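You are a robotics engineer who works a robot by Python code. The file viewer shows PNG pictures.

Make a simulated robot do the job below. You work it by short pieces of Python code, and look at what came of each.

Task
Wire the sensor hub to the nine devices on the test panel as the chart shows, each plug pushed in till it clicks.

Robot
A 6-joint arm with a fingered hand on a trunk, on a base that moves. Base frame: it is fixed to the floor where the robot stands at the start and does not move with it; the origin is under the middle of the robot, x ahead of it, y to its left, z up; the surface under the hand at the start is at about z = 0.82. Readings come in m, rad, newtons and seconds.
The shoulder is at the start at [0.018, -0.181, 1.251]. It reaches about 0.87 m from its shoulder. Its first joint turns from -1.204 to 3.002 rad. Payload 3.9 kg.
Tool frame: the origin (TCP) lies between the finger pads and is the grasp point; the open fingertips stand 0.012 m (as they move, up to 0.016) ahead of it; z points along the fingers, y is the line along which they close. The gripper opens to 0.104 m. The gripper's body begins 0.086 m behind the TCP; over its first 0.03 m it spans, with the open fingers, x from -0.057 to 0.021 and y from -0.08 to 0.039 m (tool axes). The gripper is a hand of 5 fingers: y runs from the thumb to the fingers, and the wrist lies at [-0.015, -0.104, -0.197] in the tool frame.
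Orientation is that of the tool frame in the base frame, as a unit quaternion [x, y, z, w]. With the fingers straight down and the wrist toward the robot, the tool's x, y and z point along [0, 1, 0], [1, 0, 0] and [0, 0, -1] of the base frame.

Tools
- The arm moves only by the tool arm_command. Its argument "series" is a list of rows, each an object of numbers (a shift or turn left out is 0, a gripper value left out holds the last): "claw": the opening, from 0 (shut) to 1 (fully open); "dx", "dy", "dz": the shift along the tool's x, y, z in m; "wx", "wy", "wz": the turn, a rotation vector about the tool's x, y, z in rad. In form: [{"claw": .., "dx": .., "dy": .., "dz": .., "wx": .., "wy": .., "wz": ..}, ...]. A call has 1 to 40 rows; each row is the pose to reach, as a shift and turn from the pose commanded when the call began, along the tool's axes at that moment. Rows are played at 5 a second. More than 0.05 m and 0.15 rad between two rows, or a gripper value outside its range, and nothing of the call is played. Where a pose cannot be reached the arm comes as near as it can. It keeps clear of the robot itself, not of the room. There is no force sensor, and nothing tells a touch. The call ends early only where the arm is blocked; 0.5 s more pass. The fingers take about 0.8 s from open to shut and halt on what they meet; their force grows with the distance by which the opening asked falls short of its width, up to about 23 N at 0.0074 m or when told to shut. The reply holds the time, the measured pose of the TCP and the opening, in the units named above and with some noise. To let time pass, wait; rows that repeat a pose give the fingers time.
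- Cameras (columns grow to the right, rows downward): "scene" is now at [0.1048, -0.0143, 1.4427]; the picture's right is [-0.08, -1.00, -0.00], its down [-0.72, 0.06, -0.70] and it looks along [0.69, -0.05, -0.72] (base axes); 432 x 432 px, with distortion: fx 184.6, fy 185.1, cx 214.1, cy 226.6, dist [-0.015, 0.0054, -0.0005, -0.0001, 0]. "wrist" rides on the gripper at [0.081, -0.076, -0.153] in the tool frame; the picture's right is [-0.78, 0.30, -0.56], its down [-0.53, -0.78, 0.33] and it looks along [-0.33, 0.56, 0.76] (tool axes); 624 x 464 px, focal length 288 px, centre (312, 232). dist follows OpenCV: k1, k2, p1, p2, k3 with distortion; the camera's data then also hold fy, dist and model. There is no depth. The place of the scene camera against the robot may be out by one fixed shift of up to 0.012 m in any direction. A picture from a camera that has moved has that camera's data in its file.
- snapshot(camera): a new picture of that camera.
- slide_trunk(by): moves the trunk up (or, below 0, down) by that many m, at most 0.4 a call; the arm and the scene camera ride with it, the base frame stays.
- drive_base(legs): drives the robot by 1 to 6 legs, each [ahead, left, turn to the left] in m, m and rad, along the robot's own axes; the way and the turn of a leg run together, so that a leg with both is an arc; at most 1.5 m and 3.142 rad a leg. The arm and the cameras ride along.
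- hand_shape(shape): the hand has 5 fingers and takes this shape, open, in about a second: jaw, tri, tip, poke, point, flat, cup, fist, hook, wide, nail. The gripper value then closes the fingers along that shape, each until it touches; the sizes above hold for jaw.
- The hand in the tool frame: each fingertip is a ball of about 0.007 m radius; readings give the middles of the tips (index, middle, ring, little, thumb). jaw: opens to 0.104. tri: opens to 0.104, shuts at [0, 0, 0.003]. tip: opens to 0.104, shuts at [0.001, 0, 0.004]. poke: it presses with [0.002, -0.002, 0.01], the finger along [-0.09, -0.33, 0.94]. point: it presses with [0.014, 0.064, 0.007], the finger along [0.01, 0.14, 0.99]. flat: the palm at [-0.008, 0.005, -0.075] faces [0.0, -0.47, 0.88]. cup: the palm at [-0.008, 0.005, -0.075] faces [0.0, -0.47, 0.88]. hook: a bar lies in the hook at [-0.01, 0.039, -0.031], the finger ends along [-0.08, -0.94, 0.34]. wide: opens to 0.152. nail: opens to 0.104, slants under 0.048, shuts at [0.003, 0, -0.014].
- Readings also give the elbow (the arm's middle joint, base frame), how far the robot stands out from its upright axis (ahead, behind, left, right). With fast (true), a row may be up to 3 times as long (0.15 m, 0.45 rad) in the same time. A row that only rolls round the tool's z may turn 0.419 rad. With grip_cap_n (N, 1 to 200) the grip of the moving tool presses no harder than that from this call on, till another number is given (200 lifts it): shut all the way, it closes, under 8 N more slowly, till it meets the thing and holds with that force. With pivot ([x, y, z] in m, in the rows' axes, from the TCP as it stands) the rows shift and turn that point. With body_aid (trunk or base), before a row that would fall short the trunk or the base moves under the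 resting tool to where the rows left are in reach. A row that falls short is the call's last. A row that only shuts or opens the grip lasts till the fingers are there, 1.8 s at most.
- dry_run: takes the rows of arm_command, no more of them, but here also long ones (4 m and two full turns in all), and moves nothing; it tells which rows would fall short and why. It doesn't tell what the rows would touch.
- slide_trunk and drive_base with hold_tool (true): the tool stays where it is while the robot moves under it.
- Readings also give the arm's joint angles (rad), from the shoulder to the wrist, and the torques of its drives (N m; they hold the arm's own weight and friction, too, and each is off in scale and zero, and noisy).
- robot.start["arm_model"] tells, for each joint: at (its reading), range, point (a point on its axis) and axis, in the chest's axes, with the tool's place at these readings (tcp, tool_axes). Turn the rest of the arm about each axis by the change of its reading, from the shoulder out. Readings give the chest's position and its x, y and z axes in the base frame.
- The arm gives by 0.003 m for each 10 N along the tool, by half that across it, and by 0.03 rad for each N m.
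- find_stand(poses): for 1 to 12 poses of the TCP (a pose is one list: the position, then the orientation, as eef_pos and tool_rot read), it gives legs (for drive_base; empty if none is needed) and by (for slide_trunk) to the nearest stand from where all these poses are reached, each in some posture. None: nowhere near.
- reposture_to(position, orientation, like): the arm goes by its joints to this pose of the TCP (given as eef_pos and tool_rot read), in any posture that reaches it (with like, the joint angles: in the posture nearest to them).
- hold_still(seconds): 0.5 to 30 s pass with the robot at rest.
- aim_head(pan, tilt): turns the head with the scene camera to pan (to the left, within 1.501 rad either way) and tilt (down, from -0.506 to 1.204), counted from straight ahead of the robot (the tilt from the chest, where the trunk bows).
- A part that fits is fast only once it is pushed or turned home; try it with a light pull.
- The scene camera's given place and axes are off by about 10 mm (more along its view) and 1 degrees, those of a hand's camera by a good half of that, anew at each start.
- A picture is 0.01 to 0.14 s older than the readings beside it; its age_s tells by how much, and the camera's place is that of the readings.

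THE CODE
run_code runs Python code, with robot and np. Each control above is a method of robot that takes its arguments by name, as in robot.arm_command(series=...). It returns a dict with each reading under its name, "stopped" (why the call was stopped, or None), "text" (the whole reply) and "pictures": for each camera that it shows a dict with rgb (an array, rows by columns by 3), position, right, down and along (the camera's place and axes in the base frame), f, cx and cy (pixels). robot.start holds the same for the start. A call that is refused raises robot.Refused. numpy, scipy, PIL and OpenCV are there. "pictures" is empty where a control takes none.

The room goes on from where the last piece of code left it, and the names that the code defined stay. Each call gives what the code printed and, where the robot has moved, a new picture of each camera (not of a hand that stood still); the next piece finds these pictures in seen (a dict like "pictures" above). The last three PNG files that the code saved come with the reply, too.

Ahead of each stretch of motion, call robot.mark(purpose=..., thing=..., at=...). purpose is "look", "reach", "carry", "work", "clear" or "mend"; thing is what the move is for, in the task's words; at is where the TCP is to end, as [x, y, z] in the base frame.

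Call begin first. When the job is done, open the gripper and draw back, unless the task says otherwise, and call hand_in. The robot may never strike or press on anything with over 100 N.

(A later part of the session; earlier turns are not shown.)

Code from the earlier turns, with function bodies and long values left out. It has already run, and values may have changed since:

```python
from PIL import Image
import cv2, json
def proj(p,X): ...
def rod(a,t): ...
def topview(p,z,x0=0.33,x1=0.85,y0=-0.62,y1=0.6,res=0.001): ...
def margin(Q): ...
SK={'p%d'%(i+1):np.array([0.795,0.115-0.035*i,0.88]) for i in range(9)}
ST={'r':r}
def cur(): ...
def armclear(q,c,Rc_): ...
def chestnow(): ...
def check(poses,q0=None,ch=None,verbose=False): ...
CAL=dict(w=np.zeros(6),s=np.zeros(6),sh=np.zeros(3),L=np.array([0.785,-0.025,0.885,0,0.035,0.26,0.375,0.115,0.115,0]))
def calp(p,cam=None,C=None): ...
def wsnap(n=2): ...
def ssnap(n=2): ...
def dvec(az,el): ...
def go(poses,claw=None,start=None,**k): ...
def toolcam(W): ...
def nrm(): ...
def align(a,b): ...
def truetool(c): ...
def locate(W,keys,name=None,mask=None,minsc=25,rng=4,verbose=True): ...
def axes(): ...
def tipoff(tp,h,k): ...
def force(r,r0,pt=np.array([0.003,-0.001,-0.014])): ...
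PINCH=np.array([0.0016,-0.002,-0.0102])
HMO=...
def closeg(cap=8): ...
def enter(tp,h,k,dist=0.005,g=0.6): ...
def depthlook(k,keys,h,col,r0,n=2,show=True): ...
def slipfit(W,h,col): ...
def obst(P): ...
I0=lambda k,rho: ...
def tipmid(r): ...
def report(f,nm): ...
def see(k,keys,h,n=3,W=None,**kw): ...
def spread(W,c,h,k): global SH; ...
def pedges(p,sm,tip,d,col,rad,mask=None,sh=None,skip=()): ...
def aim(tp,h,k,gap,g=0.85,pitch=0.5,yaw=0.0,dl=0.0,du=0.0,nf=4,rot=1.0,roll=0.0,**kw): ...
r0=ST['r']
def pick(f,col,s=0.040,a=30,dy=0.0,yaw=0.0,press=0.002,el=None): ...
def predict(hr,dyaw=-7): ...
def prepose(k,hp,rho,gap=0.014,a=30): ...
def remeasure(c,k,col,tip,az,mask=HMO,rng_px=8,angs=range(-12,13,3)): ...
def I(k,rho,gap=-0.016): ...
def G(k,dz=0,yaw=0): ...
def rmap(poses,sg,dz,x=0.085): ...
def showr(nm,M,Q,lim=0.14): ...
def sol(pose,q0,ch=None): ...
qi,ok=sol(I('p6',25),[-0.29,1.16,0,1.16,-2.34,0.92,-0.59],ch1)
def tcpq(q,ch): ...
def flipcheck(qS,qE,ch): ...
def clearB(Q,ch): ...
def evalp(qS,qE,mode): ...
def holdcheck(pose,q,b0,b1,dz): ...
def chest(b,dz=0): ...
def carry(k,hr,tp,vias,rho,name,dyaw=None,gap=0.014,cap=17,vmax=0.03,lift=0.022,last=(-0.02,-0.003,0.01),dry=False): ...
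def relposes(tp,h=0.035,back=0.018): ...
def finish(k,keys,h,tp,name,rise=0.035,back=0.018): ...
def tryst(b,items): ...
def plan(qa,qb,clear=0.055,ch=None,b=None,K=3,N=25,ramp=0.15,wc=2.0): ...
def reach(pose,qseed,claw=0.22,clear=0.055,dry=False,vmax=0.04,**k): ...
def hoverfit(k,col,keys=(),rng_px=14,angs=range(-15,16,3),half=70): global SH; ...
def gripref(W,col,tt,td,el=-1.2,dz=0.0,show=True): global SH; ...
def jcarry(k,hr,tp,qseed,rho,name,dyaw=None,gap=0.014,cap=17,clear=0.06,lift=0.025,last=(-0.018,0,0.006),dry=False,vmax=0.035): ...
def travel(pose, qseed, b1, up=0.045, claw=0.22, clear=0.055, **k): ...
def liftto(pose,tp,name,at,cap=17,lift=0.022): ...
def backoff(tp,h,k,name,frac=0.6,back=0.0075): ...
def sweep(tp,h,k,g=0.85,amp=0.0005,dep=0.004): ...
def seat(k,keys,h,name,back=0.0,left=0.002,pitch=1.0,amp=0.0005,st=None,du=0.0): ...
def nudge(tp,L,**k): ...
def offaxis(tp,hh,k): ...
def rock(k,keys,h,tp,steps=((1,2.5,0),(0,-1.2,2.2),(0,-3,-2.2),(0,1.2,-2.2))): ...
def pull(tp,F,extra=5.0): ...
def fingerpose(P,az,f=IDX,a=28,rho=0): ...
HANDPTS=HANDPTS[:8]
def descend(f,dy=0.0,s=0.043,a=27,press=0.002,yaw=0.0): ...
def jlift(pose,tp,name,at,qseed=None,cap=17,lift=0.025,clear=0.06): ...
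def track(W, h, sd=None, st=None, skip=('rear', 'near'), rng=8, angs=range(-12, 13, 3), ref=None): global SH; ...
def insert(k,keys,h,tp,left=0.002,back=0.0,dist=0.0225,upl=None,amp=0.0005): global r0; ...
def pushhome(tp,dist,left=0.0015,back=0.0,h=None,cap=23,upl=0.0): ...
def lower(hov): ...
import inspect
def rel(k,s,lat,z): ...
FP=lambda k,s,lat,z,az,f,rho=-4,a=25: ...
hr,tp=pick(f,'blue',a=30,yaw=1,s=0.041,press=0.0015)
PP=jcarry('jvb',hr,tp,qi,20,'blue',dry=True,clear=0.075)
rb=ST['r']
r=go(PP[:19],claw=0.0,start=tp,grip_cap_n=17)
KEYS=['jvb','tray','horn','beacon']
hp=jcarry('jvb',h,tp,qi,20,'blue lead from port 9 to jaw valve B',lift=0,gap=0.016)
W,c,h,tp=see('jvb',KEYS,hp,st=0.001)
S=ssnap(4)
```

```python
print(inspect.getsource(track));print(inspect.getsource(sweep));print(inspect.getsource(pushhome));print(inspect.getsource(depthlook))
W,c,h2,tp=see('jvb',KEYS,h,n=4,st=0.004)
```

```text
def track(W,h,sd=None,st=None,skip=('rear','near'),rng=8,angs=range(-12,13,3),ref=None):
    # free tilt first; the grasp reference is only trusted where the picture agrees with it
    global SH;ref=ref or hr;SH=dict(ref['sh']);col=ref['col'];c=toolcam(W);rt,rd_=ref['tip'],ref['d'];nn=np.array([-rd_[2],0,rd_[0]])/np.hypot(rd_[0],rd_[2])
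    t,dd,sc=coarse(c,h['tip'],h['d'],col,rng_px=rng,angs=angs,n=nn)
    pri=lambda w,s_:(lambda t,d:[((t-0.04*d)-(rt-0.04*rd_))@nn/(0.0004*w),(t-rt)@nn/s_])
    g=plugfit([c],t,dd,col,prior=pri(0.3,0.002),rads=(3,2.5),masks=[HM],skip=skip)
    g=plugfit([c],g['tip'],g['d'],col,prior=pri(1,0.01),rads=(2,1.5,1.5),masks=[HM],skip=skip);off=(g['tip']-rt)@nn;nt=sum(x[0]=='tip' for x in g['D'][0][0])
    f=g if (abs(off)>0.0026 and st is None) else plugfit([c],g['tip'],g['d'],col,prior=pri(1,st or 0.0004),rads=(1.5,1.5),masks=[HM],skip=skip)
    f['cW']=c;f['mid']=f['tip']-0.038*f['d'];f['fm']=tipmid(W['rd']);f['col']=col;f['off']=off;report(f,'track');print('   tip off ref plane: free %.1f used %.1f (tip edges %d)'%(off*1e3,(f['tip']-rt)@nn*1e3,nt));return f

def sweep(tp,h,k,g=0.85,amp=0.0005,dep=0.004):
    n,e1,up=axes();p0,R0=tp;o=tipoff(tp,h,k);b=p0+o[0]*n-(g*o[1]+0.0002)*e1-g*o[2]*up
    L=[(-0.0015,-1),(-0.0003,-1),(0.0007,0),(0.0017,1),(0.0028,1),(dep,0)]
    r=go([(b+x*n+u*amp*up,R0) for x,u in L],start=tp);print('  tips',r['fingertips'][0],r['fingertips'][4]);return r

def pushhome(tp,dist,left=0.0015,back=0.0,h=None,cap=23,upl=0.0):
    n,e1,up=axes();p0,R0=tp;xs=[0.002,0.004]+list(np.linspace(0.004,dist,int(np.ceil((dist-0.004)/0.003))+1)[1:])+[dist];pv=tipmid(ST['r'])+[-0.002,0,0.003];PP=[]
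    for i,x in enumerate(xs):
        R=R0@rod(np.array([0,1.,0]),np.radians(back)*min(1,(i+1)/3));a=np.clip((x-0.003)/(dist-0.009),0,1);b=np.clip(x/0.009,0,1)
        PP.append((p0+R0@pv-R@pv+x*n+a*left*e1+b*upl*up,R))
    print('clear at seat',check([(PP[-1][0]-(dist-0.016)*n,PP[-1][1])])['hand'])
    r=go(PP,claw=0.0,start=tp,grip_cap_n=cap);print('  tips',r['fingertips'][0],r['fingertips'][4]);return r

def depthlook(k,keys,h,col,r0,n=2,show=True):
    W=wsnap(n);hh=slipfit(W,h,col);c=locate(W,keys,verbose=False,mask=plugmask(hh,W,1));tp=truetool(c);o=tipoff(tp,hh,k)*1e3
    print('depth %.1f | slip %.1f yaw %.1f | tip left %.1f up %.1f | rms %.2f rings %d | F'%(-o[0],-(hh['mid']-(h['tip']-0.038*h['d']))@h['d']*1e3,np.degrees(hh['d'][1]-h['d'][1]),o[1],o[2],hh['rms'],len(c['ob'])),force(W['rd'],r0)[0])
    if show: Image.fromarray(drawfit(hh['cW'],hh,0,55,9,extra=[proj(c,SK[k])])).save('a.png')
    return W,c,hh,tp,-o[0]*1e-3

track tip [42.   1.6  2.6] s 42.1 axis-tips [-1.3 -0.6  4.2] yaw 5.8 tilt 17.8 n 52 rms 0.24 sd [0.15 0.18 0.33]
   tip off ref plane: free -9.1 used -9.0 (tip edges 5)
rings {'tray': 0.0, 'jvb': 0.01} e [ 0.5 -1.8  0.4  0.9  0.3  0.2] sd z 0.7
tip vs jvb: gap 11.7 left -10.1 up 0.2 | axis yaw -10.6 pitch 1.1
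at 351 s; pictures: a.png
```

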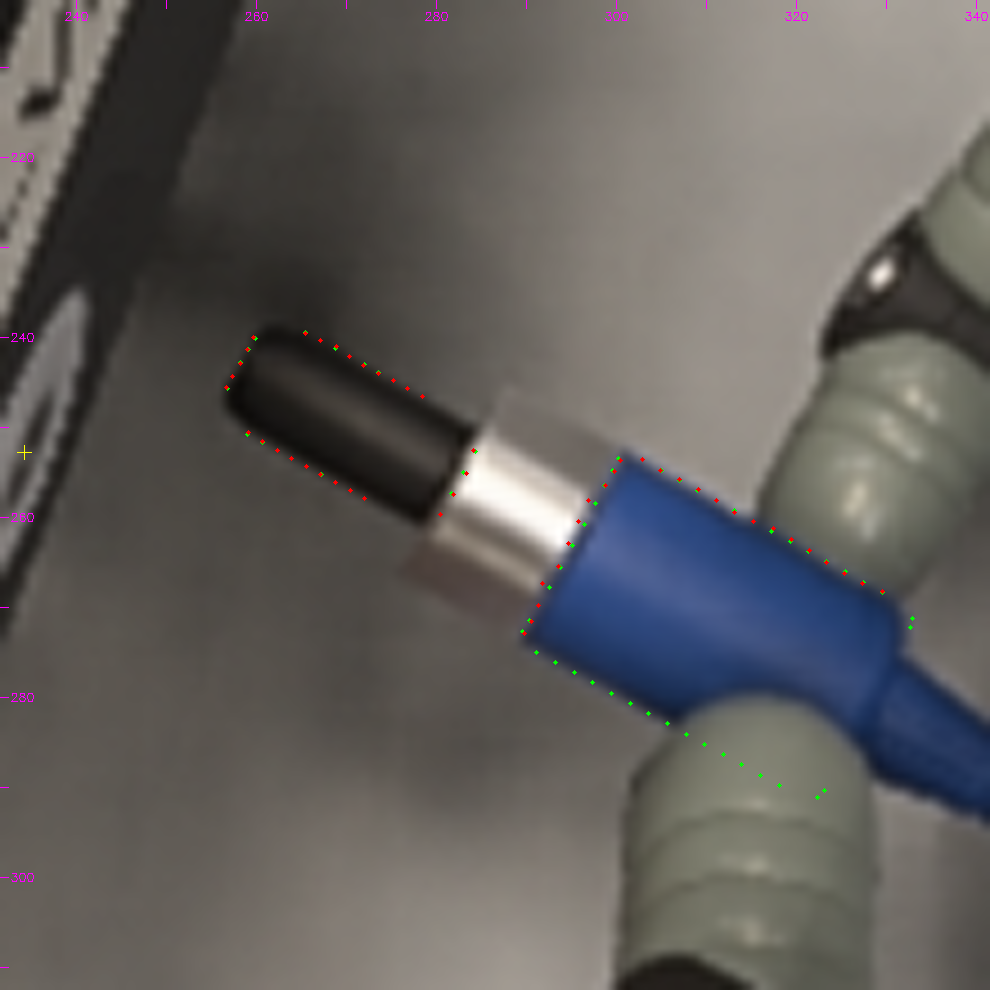

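```python
h=h2
def handclear(pose): return np.array([obst(pose[0]+pose[1]@np.array(x))[0]-r_ for x,r_ in HANDPTS]).round(3)
def seatpose(k,h,tp,gap,pitch,back=0):
    p0,R0=tp;R=align(R0@h['d'],dvec(CAL['L'][3],np.radians(pitch)))@R0;p=SK[k]-gap*nrm()-R@h['tip'];pv=h['tip']-0.041*h['d'];R2=R@rod(np.array([0,1.,0]),np.radians(back));return p+R@pv-R2@pv,R2
for gap,pitch,back in[(0.003,3,0),(-0.005,3,0),(-0.016,3,0),(-0.016,0,6),(-0.016,0,9),(-0.016,0,12)]:
    ps=seatpose('jvb',h,tp,gap,pitch,back);qq,ok=sol(ps,np.array(ST['r']['joint angles']));print(gap,pitch,back,handclear(ps),ok,round(margin(qq),2),round(armclear(qq,*chestnow())[0],3))
```

```text
0.003 3 0 [0.018 0.073 0.054 0.037 0.04  0.039 0.054 0.051] True 0.54 0.066
-0.005 3 0 [0.011 0.065 0.046 0.029 0.04  0.031 0.046 0.043] True 0.53 0.061
-0.016 3 0 [0.002 0.054 0.035 0.018 0.04  0.02  0.035 0.032] True 0.51 0.053
-0.016 0 6 [0.01  0.06  0.039 0.021 0.039 0.023 0.037 0.035] True 0.5 0.058
-0.016 0 9 [0.018 0.066 0.043 0.022 0.036 0.026 0.039 0.038] True 0.46 0.062
-0.016 0 12 [0.025 0.072 0.046 0.023 0.033 0.028 0.041 0.041] True 0.41 0.067
at 351 s; pictures: none, as the robot has not moved
```

```python
def enter(k,keys,h,tp,back=0,left=None,amp=0.0005):
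    o=tipoff(tp,h,k);ck=check([(tp[0]+(o[0]+0.005)*nrm(),tp[1])]);ck2=check([seatpose(k,h,tp,-0.018,0,back)]);print(ck,ck2)
    if abs(o[1])>0.0016 or abs(o[2])>0.002 or o[0]<0.0008 or h['rms']>0.42 or not(ck['ok'] and ck2['ok']) or min(ck['hand'],ck2['hand'])<0.002 or ck2['arm']<0.012: print('STOP before entry');return None,None,tp,None
    W,c,hh,tp,dep=insert(k,keys,h,tp,back=back,left=left,amp=amp);return W,c,tp,dep
robot.mark(purpose='work',thing='blue plug into jaw valve B',at=(seatpose('jvb',h,tp,-0.016,0,6)[0]).tolist())
aim(tp,h,'jvb',0.0045,g=0.95,pitch=3,nf=5,rot=0.9)
W,c,h,tp=see('jvb',KEYS,h,n=4,st=0.004)
```

```text
min hand clear 0.018 seated -0.0
go n=6 err mm [ 1.3 -2.8 -0.5] rot [-1. -0. -5.] t 352.6 stop None p [0.7469, -0.2784, 0.8546] gap 0.008 q [-0.318, 1.182, 0.0, 1.183, -2.321, 0.962, -0.848] base [0.0762, -0.0185, 0.788]
  tips [0.0028, 0.0098, -0.0141] [0.0039, -0.0139, -0.0148]
track tip [41.8  2.2  2.9] s 42.1 axis-tips [-1.3 -0.6  4.2] yaw 6.5 tilt 18.3 n 50 rms 0.19 sd [0.13 0.17 0.31]
   tip off ref plane: free -8.7 used -8.6 (tip edges 5)
rings {'tray': 0.0, 'jvb': 0.01} e [ 0.2 -0.9  0.1 -0.2 -1.   0.3] sd z 0.6
tip vs jvb: gap 4.5 left -0.2 up -0.5 | axis yaw -1.8 pitch 2.0
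at 353 s; pictures: scene, wrist, a.png
```

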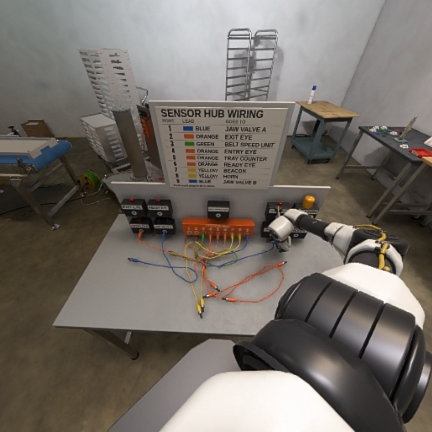

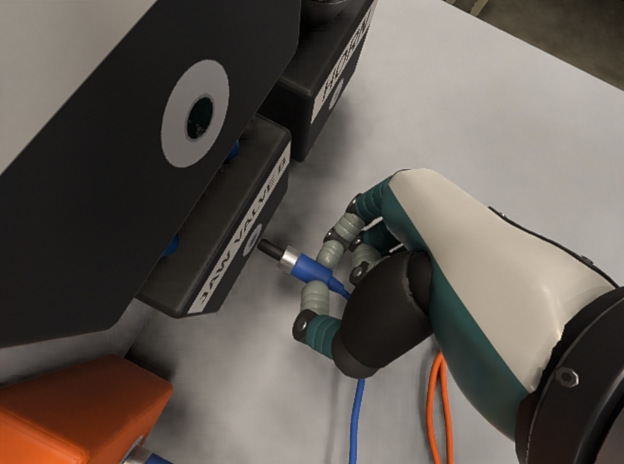

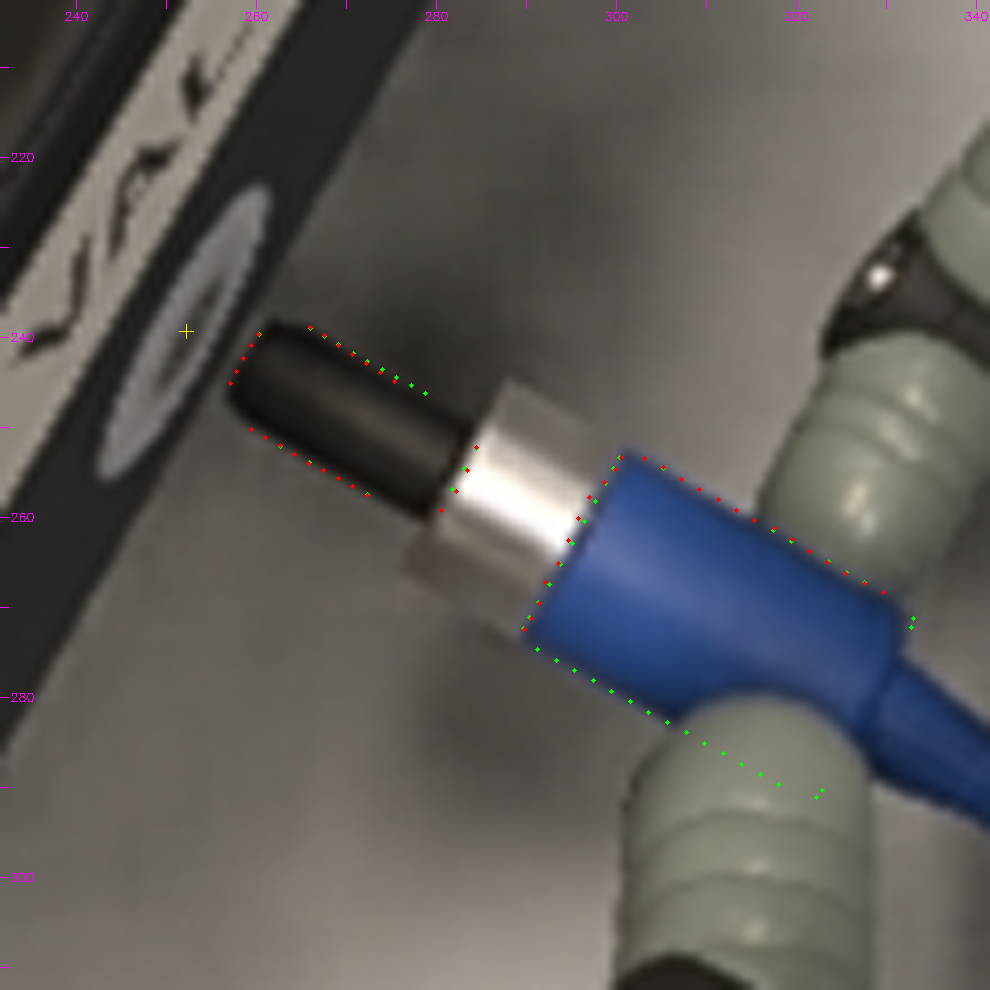

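```python
W,c,tp,dep=enter('jvb',KEYS,h,tp,back=6,left=0.003,amp=0.0007)
```

```text
{'ok': True, 'marg': np.float64(0.53), 'step': np.float64(0.09), 'arm': np.float64(0.059), 'hand': np.float64(0.01), 'q': array([-0.24,  1.14,  0.  ,  1.09, -2.33,  0.96, -0.94])} {'ok': True, 'marg': np.float64(0.49), 'step': np.float64(0.11), 'arm': np.float64(0.058), 'hand': np.float64(0.011), 'q': array([-0.23,  1.13,  0.  ,  1.08, -2.37,  0.9 , -0.91])}
go n=6 err mm [ 3.2 -1.1 -1.2] rot [ 3.  0. -2.] t 354.4 stop None p [0.7545, -0.2791, 0.8558] gap 0.008 q [-0.272, 1.161, 0.0, 1.143, -2.33, 0.972, -0.894] base [0.0761, -0.0185, 0.788]
  tips [0.0028, 0.0098, -0.0141] [0.0021, -0.0135, -0.015]
depth 0.1 | slip 2.5 yaw -3.4 | tip left 0.5 up 1.1 | rms 0.19 rings 2 | F [ 6.2  1.3 -1.2]
NOT IN
at 355 s; pictures: scene, wrist, a.png
```

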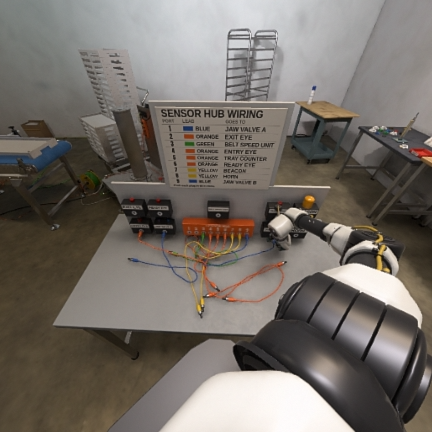

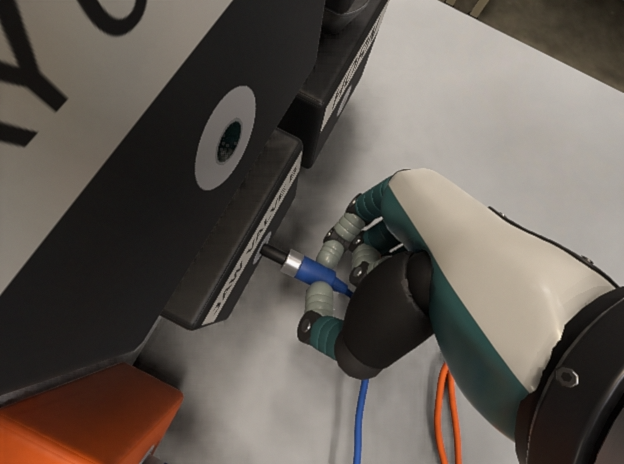

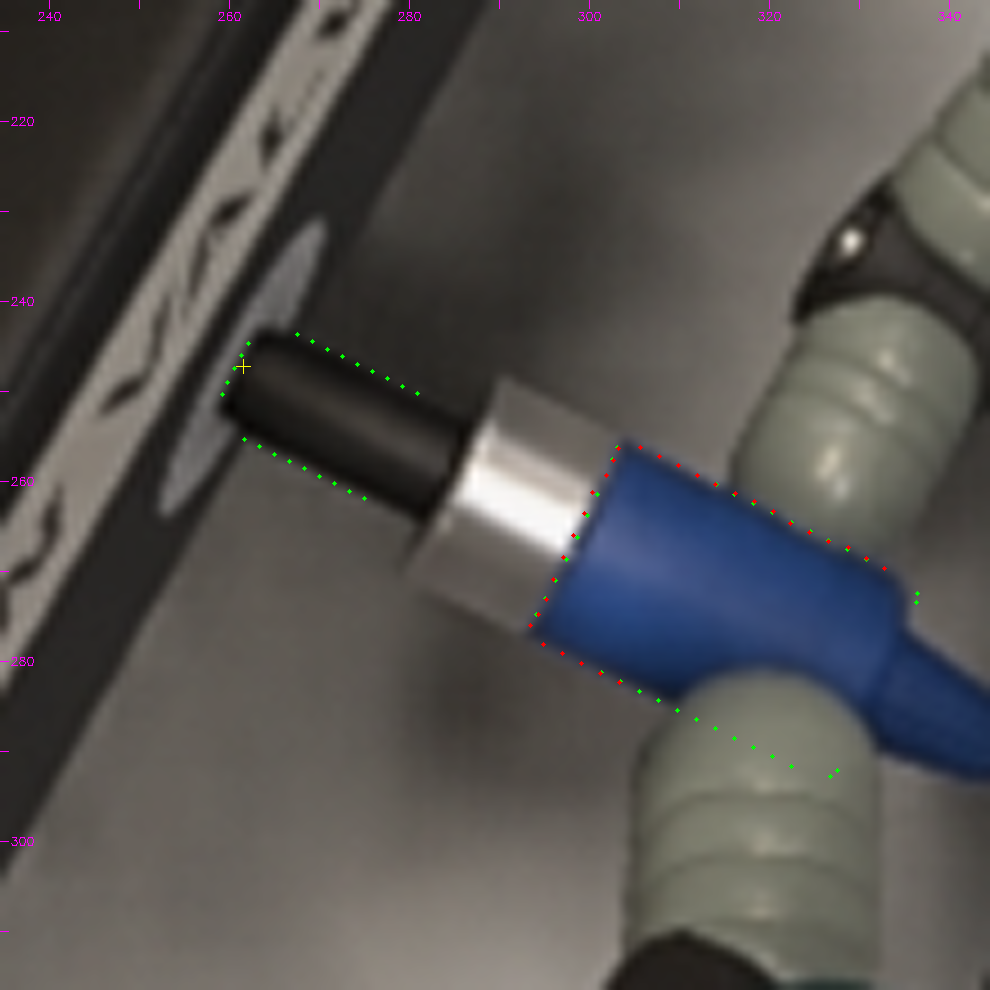

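```python
W=wsnap(8);W,c,hh,tp=see('jvb',KEYS,h,W=W,st=0.004)
u=proj(c,SK['jvb']);print(u)
n,e1,up=axes();ex=[proj(c,SK['jvb']+r_*(np.cos(a)*e1+np.sin(a)*up)) for r_ in(0.0045,) for a in np.arange(0,6.28,0.4)]
im=np.clip(W['rgb'].astype(float),0,255);x0,y0=int(u[0])-22,int(u[1])-22
im=(255*(im/255)**0.6).astype(np.uint8)[y0:y0+44,x0:x0+44];im=cv2.resize(im,None,fx=22,fy=22,interpolation=cv2.INTER_CUBIC)
for e in ex+[u]: cv2.circle(im,(int((e[0]-x0+0.5)*22),int((e[1]-y0+0.5)*22)),3,(255,255,0),-1)
Image.fromarray(im).save('b.png')
```

```text
track tip [39.1  0.1  1.3] s 39.7 axis-tips [-1.  -1.4  3.5] yaw 4.9 tilt 18.1 n 52 rms 0.16 sd [0.14 0.16 0.3 ]
   tip off ref plane: free -8.7 used -8.6 (tip edges 5)
rings {'tray': 0.0, 'jvb': 0.0} e [-0.9 -0.3 -0.4  0.1  0.1 -0.1] sd z 0.8
tip vs jvb: gap -0.0 left 0.6 up 1.1 | axis yaw -0.4 pitch 2.8
[263.2219 246.2722]
at 358 s; pictures: a.png, b.png
```

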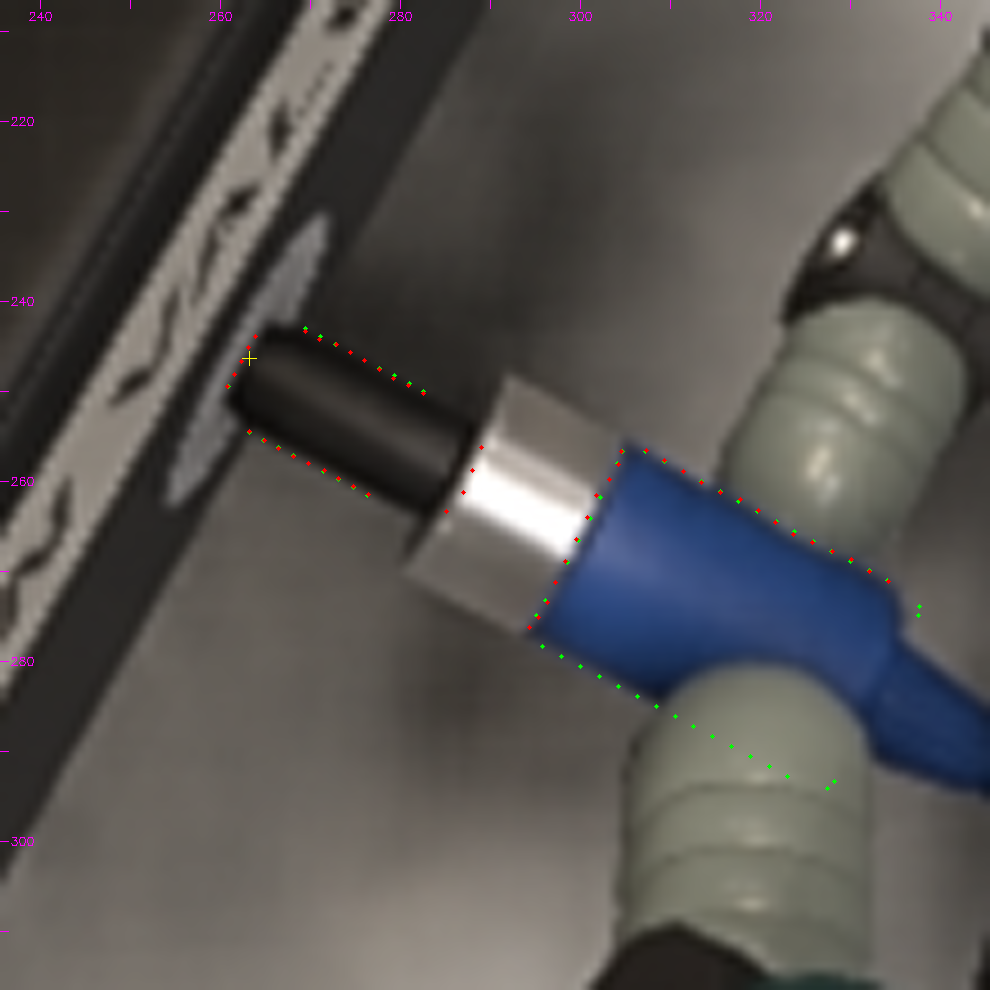

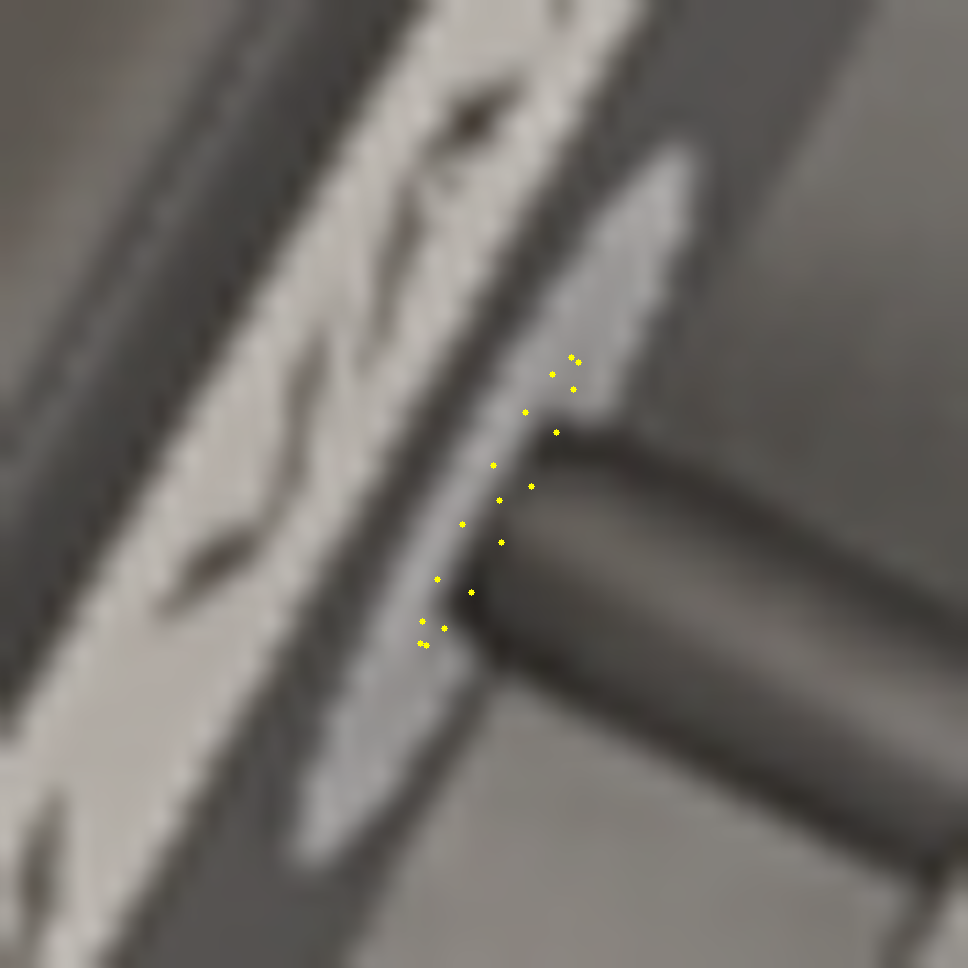

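```python
robot.mark(purpose='mend',thing='blue plug into jaw valve B',at=(tp[0]-0.004*nrm()).tolist())
print(cur()[0],tp[0])
nudge(tp,[(-5,0,-0.3),(-7.5,0,-0.8),(-7.5,0,-0.8)])
W,c,h,tp=see('jvb',KEYS,h,n=4,st=0.004);print(force(ST['r'],r0)[0])
```

```text
[ 0.7545 -0.2791  0.8558] [ 0.756  -0.2808  0.8547]
go n=3 err mm [-0.6 -3.1 -1.6] rot [ 1. -1.  0.] t 359.1 stop None p [0.7491, -0.2778, 0.8555] gap 0.0074 q [-0.312, 1.178, 0.0, 1.176, -2.321, 0.963, -0.853] base [0.0762, -0.0185, 0.788]
  tips [0.0032, 0.0104, -0.0126] [0.0034, -0.0141, -0.0144]
track tip [40.6  3.8 -0.5] s 39.7 axis-tips [-0.5 -1.9  3.3] yaw 11.0 tilt 14.4 n 52 rms 0.22 sd [0.15 0.19 0.33]
   tip off ref plane: free -11.1 used -11.0 (tip edges 5)
rings {'tray': 0.0, 'jvb': 0.01} e [ 0.2 -0.8  0.8  1.   0.7  0. ] sd z 0.7
tip vs jvb: gap 5.3 left -3.4 up 1.5 | axis yaw -7.2 pitch 4.1
[-0.1  0.9 -0.9]
at 359 s; pictures: scene, wrist, a.png
```

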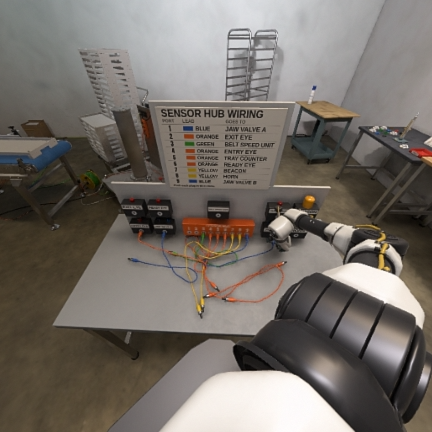

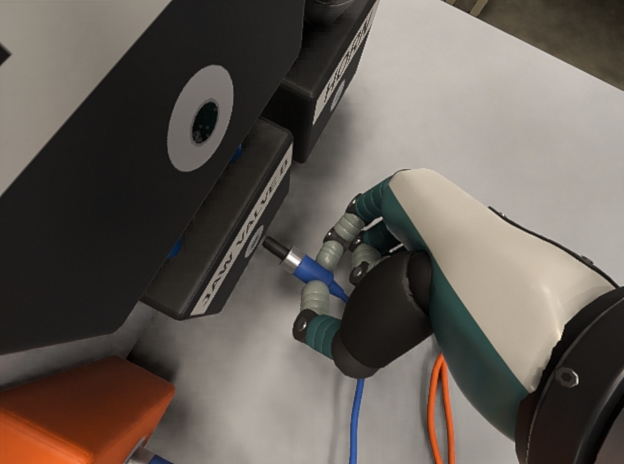

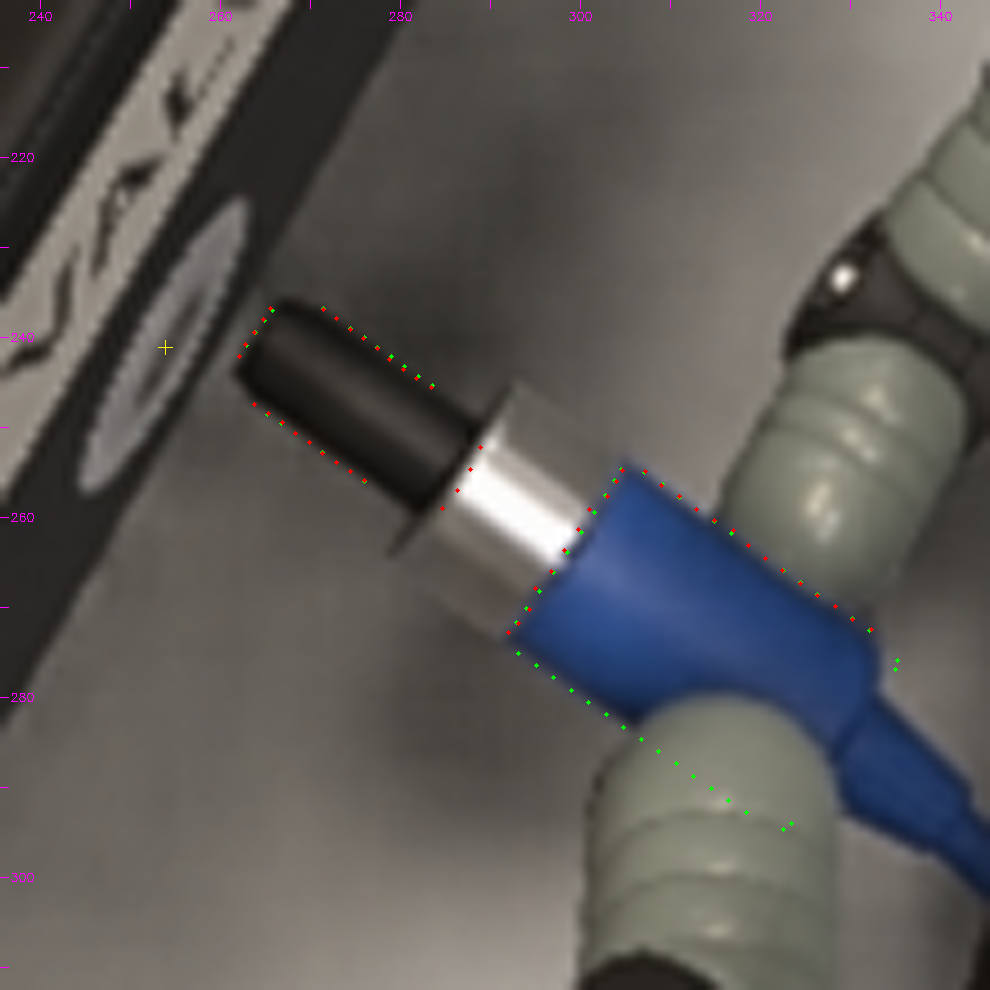

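```python
for gap,pitch,back in[(-0.005,4,0),(-0.005,5.5,0),(-0.018,0,9),(-0.018,0,11)]:
    ps=seatpose('jvb',h,tp,gap,pitch,back);qq,ok=sol(ps,np.array(ST['r']['joint angles']));print(gap,pitch,back,handclear(ps),ok,round(margin(qq),2),round(armclear(qq,*chestnow())[0],3))
aim(tp,h,'jvb',0.0027,g=0.95,pitch=5,yaw=-2,nf=4,du=-0.0004,claw=0.0,grip_cap_n=21)
W,c,h,tp=see('jvb',KEYS,h,n=4,st=0.004,rng=5,angs=range(-6,7,3))
```

```text
-0.005 4 0 [0.009 0.063 0.042 0.022 0.04  0.024 0.046 0.041] True 0.57 0.06
-0.005 5.5 0 [0.013 0.067 0.044 0.022 0.037 0.025 0.048 0.043] True 0.55 0.063
-0.018 0 9 [0.012 0.06  0.036 0.012 0.037 0.016 0.037 0.033] True 0.52 0.06
-0.018 0 11 [0.016 0.065 0.038 0.013 0.035 0.018 0.038 0.035] True 0.49 0.063
min hand clear 0.017 seated -0.001
go n=5 err mm [ 1.7 -4.2 -1.3] rot [-7.  4.  3.] t 360.3 stop None p [0.7504, -0.277, 0.853] gap 0.0081 q [-0.335, 1.183, 0.0, 1.164, -2.306, 0.885, -0.942] base [0.0761, -0.0185, 0.788]
  tips [0.0049, 0.0095, -0.013] [0.0034, -0.0141, -0.0144]
track tip [41.4  2.4 -1.6] s 39.2 axis-tips [-0.6 -1.2  3.4] yaw 8.6 tilt 12.9 n 47 rms 0.16 sd [0.16 0.21 0.37]
   tip off ref plane: free -12.6 used -12.3 (tip edges 5)
rings {'tray': 0.0, 'jvb': 0.01} e [ 2.2  1.4  0.4 -0.8 -0.1  0.1] sd z 0.6
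tip vs jvb: gap 2.5 left 1.4 up 1.6 | axis yaw -0.1 pitch 7.1
at 360 s; pictures: scene, wrist, a.png
```

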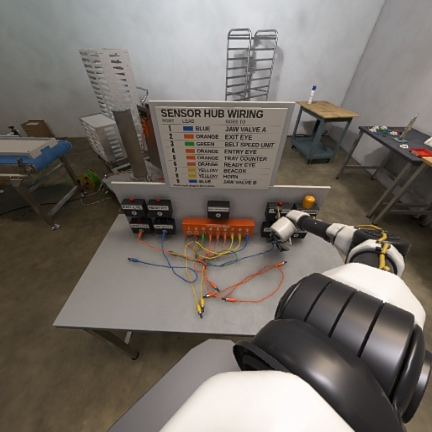

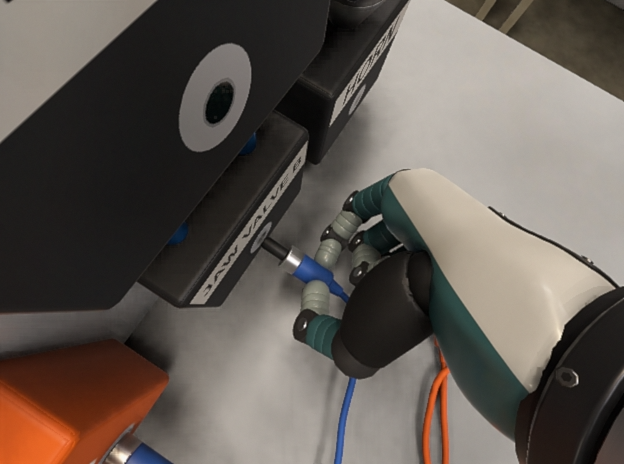

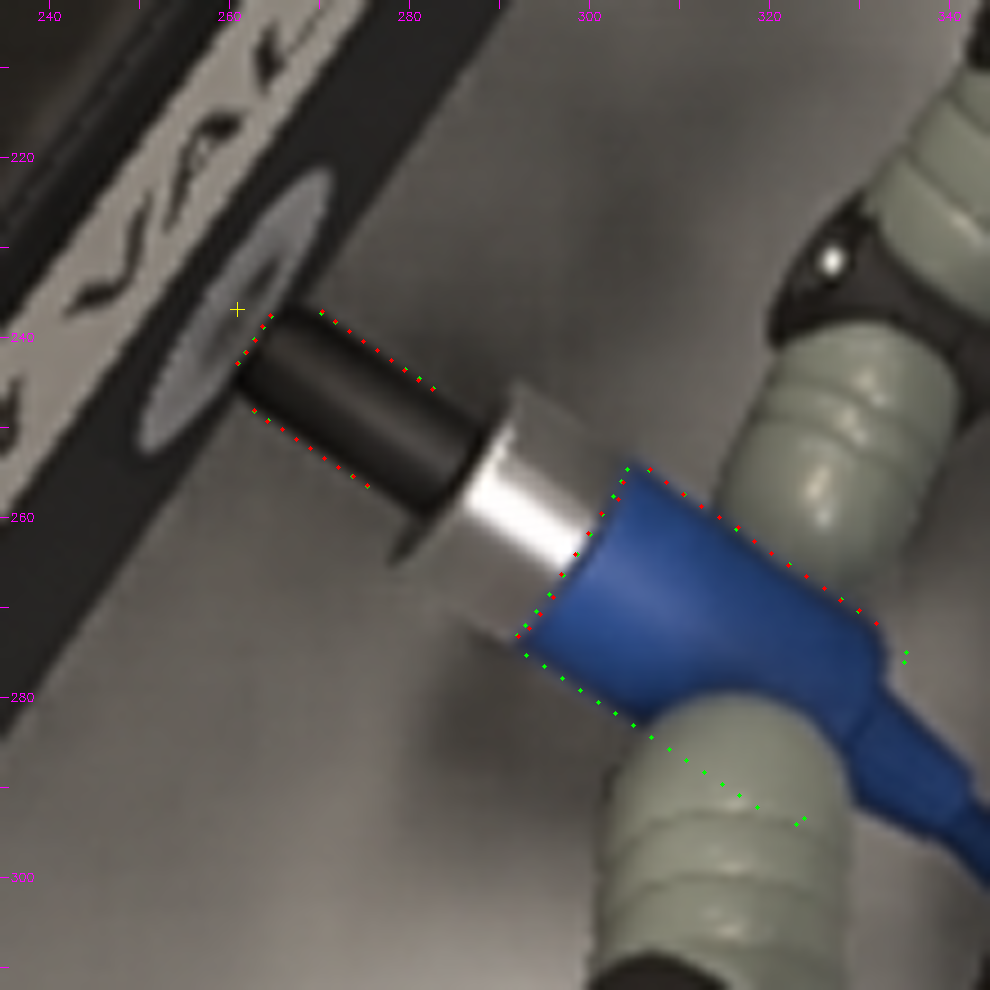

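```python
HH=[];OO=[]
for i in range(4):
    W,c,h_,tp=see('jvb',KEYS,h,n=5,st=0.006,rng=3,angs=range(-3,4,3));HH.append(h_);OO.append(tipoff(tp,h_,'jvb'))
print(np.array(OO).round(4))
W=wsnap(10);im=np.clip(W['rgb'].astype(float),0,255);x0,y0=255,228
im=(255*(im/255)**0.6).astype(np.uint8)[y0:y0+56,x0:x0+60];im=cv2.resize(im,None,fx=18,fy=18,interpolation=cv2.INTER_CUBIC);Image.fromarray(im).save('b.png')
ct=toolcam(W);print(ct['position'],ct.keys())
for h_ in HH:
    v=h_['tip']-0.0167*h_['d']-ct['position'];v/=np.linalg.norm(v);print(np.degrees(v@h_['d']))
```

```text
track tip [41.4  2.3 -1.8] s 39.2 axis-tips [-0.6 -1.2  3.4] yaw 8.4 tilt 12.6 n 47 rms 0.15 sd [0.16 0.21 0.38]
   tip off ref plane: free -12.6 used -12.5 (tip edges 5)
rings {'tray': 0.0, 'jvb': 0.01} e [ 2.2  1.4  0.4 -0.8 -0.1  0.1] sd z 0.6
tip vs jvb: gap 2.6 left 1.4 up 1.8 | axis yaw -0.0 pitch 7.5
track tip [41.4  2.3 -1.8] s 39.2 axis-tips [-0.6 -1.2  3.4] yaw 8.4 tilt 12.6 n 47 rms 0.15 sd [0.16 0.22 0.38]
   tip off ref plane: free -12.7 used -12.5 (tip edges 5)
rings {'tray': 0.0, 'jvb': 0.01} e [ 2.2  1.4  0.4 -0.8 -0.1  0.1] sd z 0.6
tip vs jvb: gap 2.6 left 1.4 up 1.8 | axis yaw -0.0 pitch 7.5
track tip [41.4  2.2 -1.8] s 39.2 axis-tips [-0.6 -1.2  3.4] yaw 8.4 tilt 12.6 n 47 rms 0.15 sd [0.16 0.21 0.38]
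   tip off ref plane: free -12.7 used -12.5 (tip edges 5)
rings {'tray': 0.0, 'jvb': 0.01} e [ 2.2  1.4  0.4 -0.8 -0.1  0.1] sd z 0.6
tip vs jvb: gap 2.6 left 1.4 up 1.8 | axis yaw 0.0 pitch 7.5
track tip [41.4  2.3 -1.7] s 39.2 axis-tips [-0.6 -1.2  3.4] yaw 8.5 tilt 12.7 n 47 rms 0.15 sd [0.16 0.21 0.38]
   tip off ref plane: free -12.5 used -12.4 (tip edges 5)
rings {'tray': 0.0, 'jvb': 0.01} e [ 2.2  1.4  0.4 -0.8 -0.1  0.1] sd z 0.6
tip vs jvb: gap 2.5 left 1.4 up 1.7 | axis yaw -0.0 pitch 7.4
[[0.0026 0.0014 0.0018]
 [0.0026 0.0014 0.0018]
 [0.0026 0.0014 0.0018]
 [0.0025 0.0014 0.0017]]
[ 0.079  -0.0821 -0.1502] dict_keys(['position', 'right', 'down', 'along', 'f', 'cx', 'cy', 'age_s', 'rgb', 'r', 'all', 'rd'])
-2.805367906178373
-2.838066078377079
-2.863759260754856
-2.687591801216348
at 360 s; pictures: a.png, b.png
```

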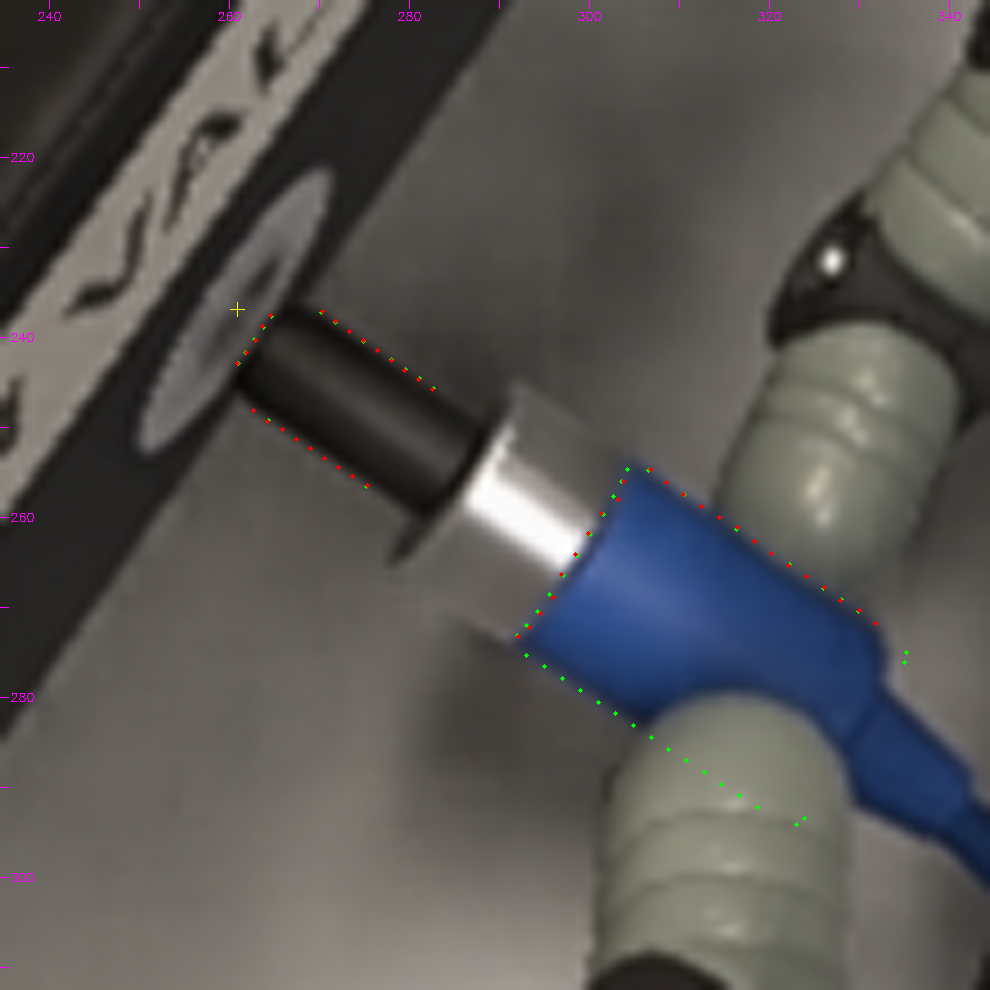

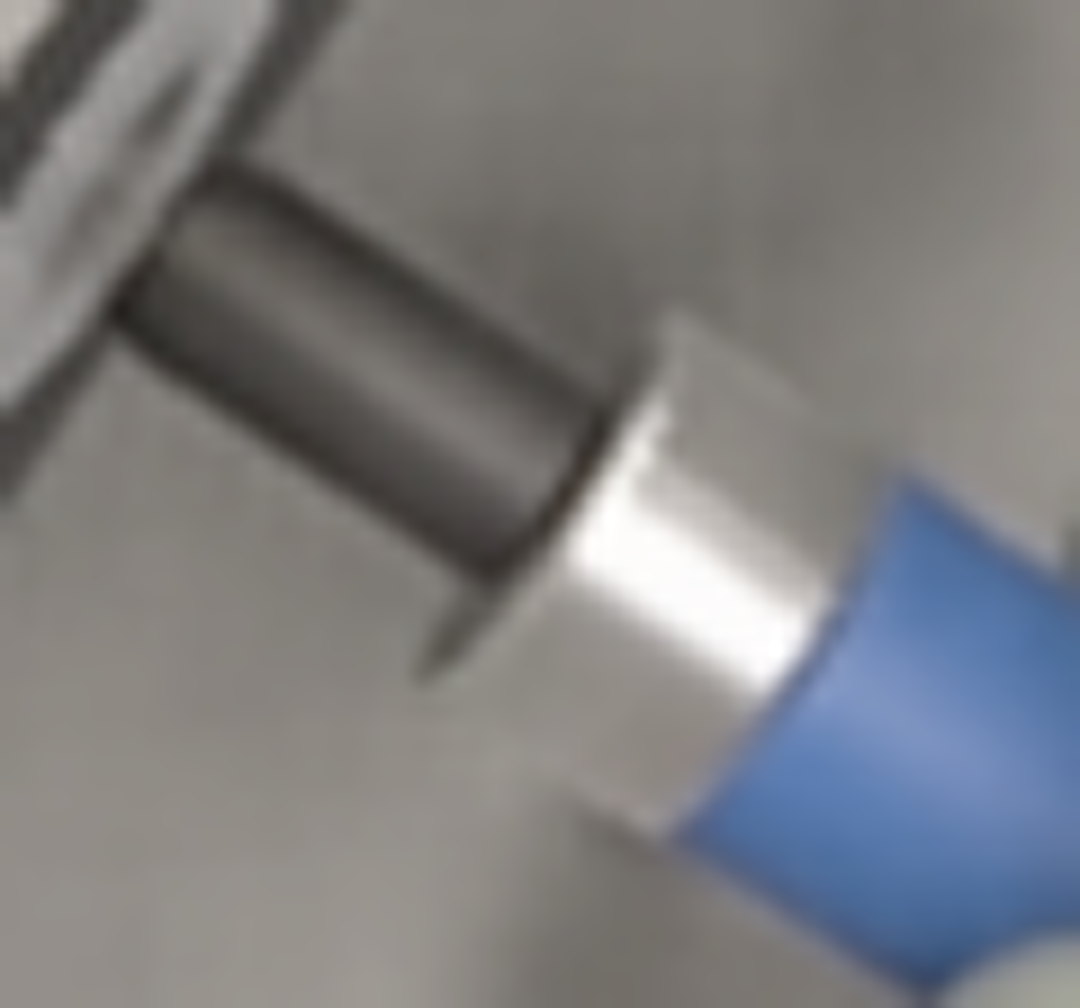

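```python
h=HH[-1];o=np.mean(OO,0);r0=ST['r']
robot.mark(purpose='work',thing='blue plug into jaw valve B',at=(tp[0]+0.018*nrm()).tolist())
nudge(tp,[(0.3,-1.2,-1.6),(1.0,-1.5,-2.1),(2.0,-1.5,-2.1),(3.2,-1.5,-2.1),(4.5,-1.5,-1.9),(6.3,-1.5,-1.4)])
W,c,hh,tp,dep=depthlook('jvb',KEYS,h,'blue',r0)
```

```text
go n=6 err mm [ 1.  -2.4 -0.9] rot [ 1.  2. -1.] t 362.0 stop None p [0.7575, -0.2797, 0.8515] gap 0.0081 q [-0.302, 1.166, 0.0, 1.129, -2.309, 0.887, -0.981] base [0.0761, -0.0185, 0.788]
  tips [0.0039, 0.01, -0.014] [0.0034, -0.0141, -0.0144]
depth 3.0 | slip 0.4 yaw -1.1 | tip left -0.1 up -0.5 | rms 0.18 rings 1 | F [-0.4 -1.   1.5]
at 362 s; pictures: scene, wrist, a.png
```

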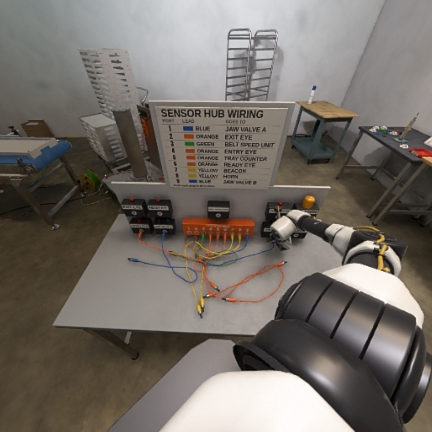

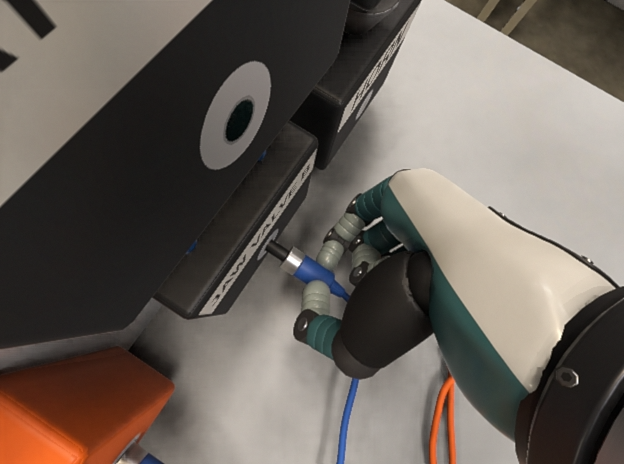

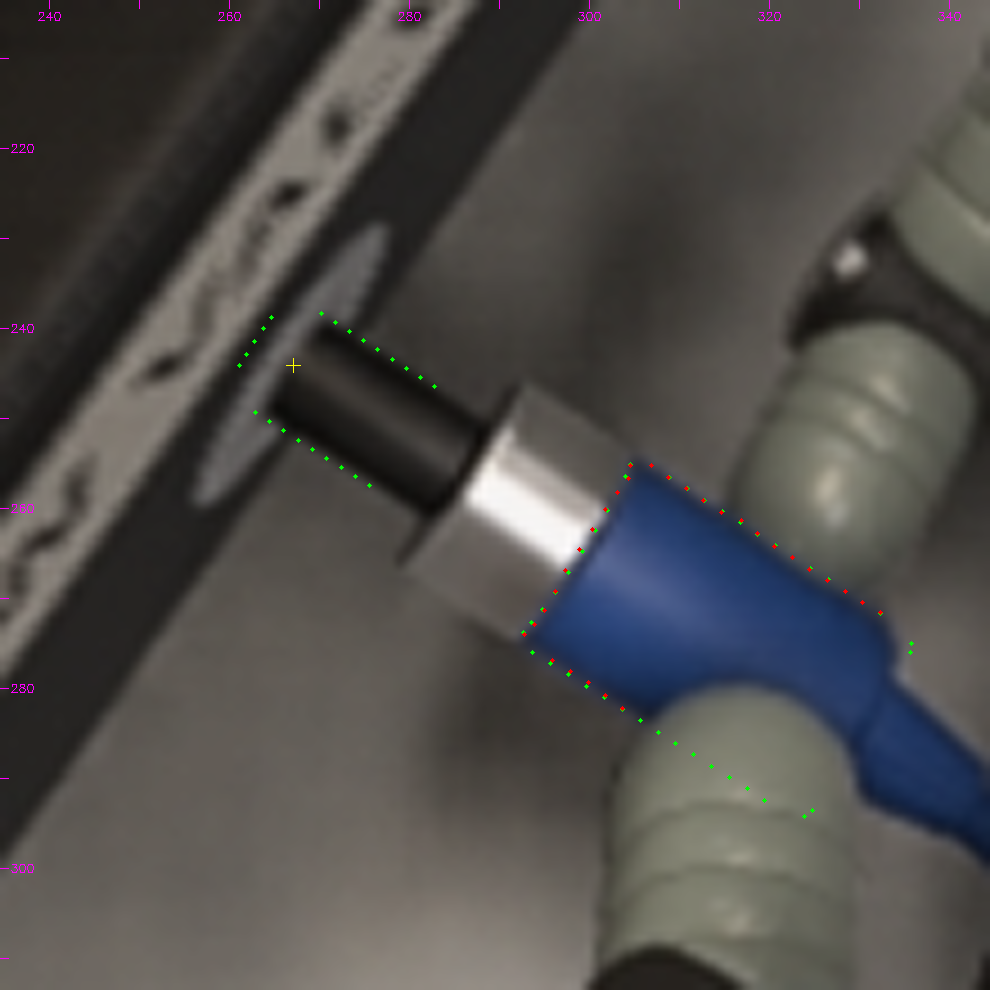

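```python
offaxis(tp,hh,'jvb')
n,e1,up=axes();p0,R0=tp;pv=tipmid(ST['r'])+[-0.002,0,0.003]
L=[(1.5,0,1.0,1),(3,0,2.6,2.5),(4.5,0.3,4.0,4),(7,0.8,5,5),(10,1.4,5.3,5),(13,2,5.4,5),(16,2.6,5.4,5),(19,3,5.4,5),(22.5,3,5.4,5),(22.5,3,5.4,5)]
PP=[]
for a_,b_,c_,k_ in L:
    R=R0@rod(np.array([0,1.,0]),np.radians(k_));PP.append((p0+R0@pv-R@pv+1e-3*(a_*n+b_*e1+c_*up),R))
for P_ in PP[:7]: print(handclear(P_))
ck=check(PP[:7]);print(ck);assert ck['hand']>0.003 and ck['ok']
r=go(PP,claw=0.0,start=tp,grip_cap_n=23);print(r['fingertips'][0],r['fingertips'][4])
h['d']=rod(np.array([0,1.,0]),np.radians(-12))@h['d'];h['tip']=h['mid']+0.038*h['d']
W,c,hh,tp,dep=depthlook('jvb',KEYS,h,'blue',r0);offaxis(tp,hh,'jvb')
```

```text
pinch fwd,left,up [-36.9  -2.4  -5.9] yaw 0.9
[0.013 0.067 0.044 0.024 0.036 0.027 0.047 0.043]
[0.016 0.069 0.045 0.023 0.036 0.027 0.047 0.043]
[0.02  0.071 0.045 0.022 0.036 0.026 0.047 0.043]
[0.02  0.07  0.044 0.02  0.036 0.025 0.045 0.042]
[0.018 0.067 0.041 0.017 0.036 0.022 0.042 0.039]
[0.015 0.064 0.038 0.014 0.036 0.019 0.039 0.036]
[0.013 0.061 0.035 0.011 0.036 0.016 0.036 0.033]
{'ok': True, 'marg': np.float64(0.49), 'step': np.float64(0.04), 'arm': np.float64(0.06), 'hand': np.float64(0.011), 'q': array([-0.25,  1.13,  0.  ,  1.08, -2.37,  0.83, -0.95])}
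go n=10 err mm [10.6  0.7  1.4] rot [ 11.   1. -10.] t 364.4 stop None p [0.7709, -0.2799, 0.8539] gap 0.0081 q [-0.248, 1.131, 0.0, 1.096, -2.391, 0.859, -0.927] base [0.0759, -0.0185, 0.788]
[0.0035, 0.0105, -0.013] [-0.0005, -0.0133, -0.0157]
depth 5.4 | slip 10.4 yaw -0.6 | tip left -0.4 up -1.8 | rms 0.13 rings 2 | F [27.1  0.4 -0.4]
pinch fwd,left,up [-26.7  -3.2  -3.5] yaw 2.2
at 364 s; pictures: scene, wrist, a.png
```

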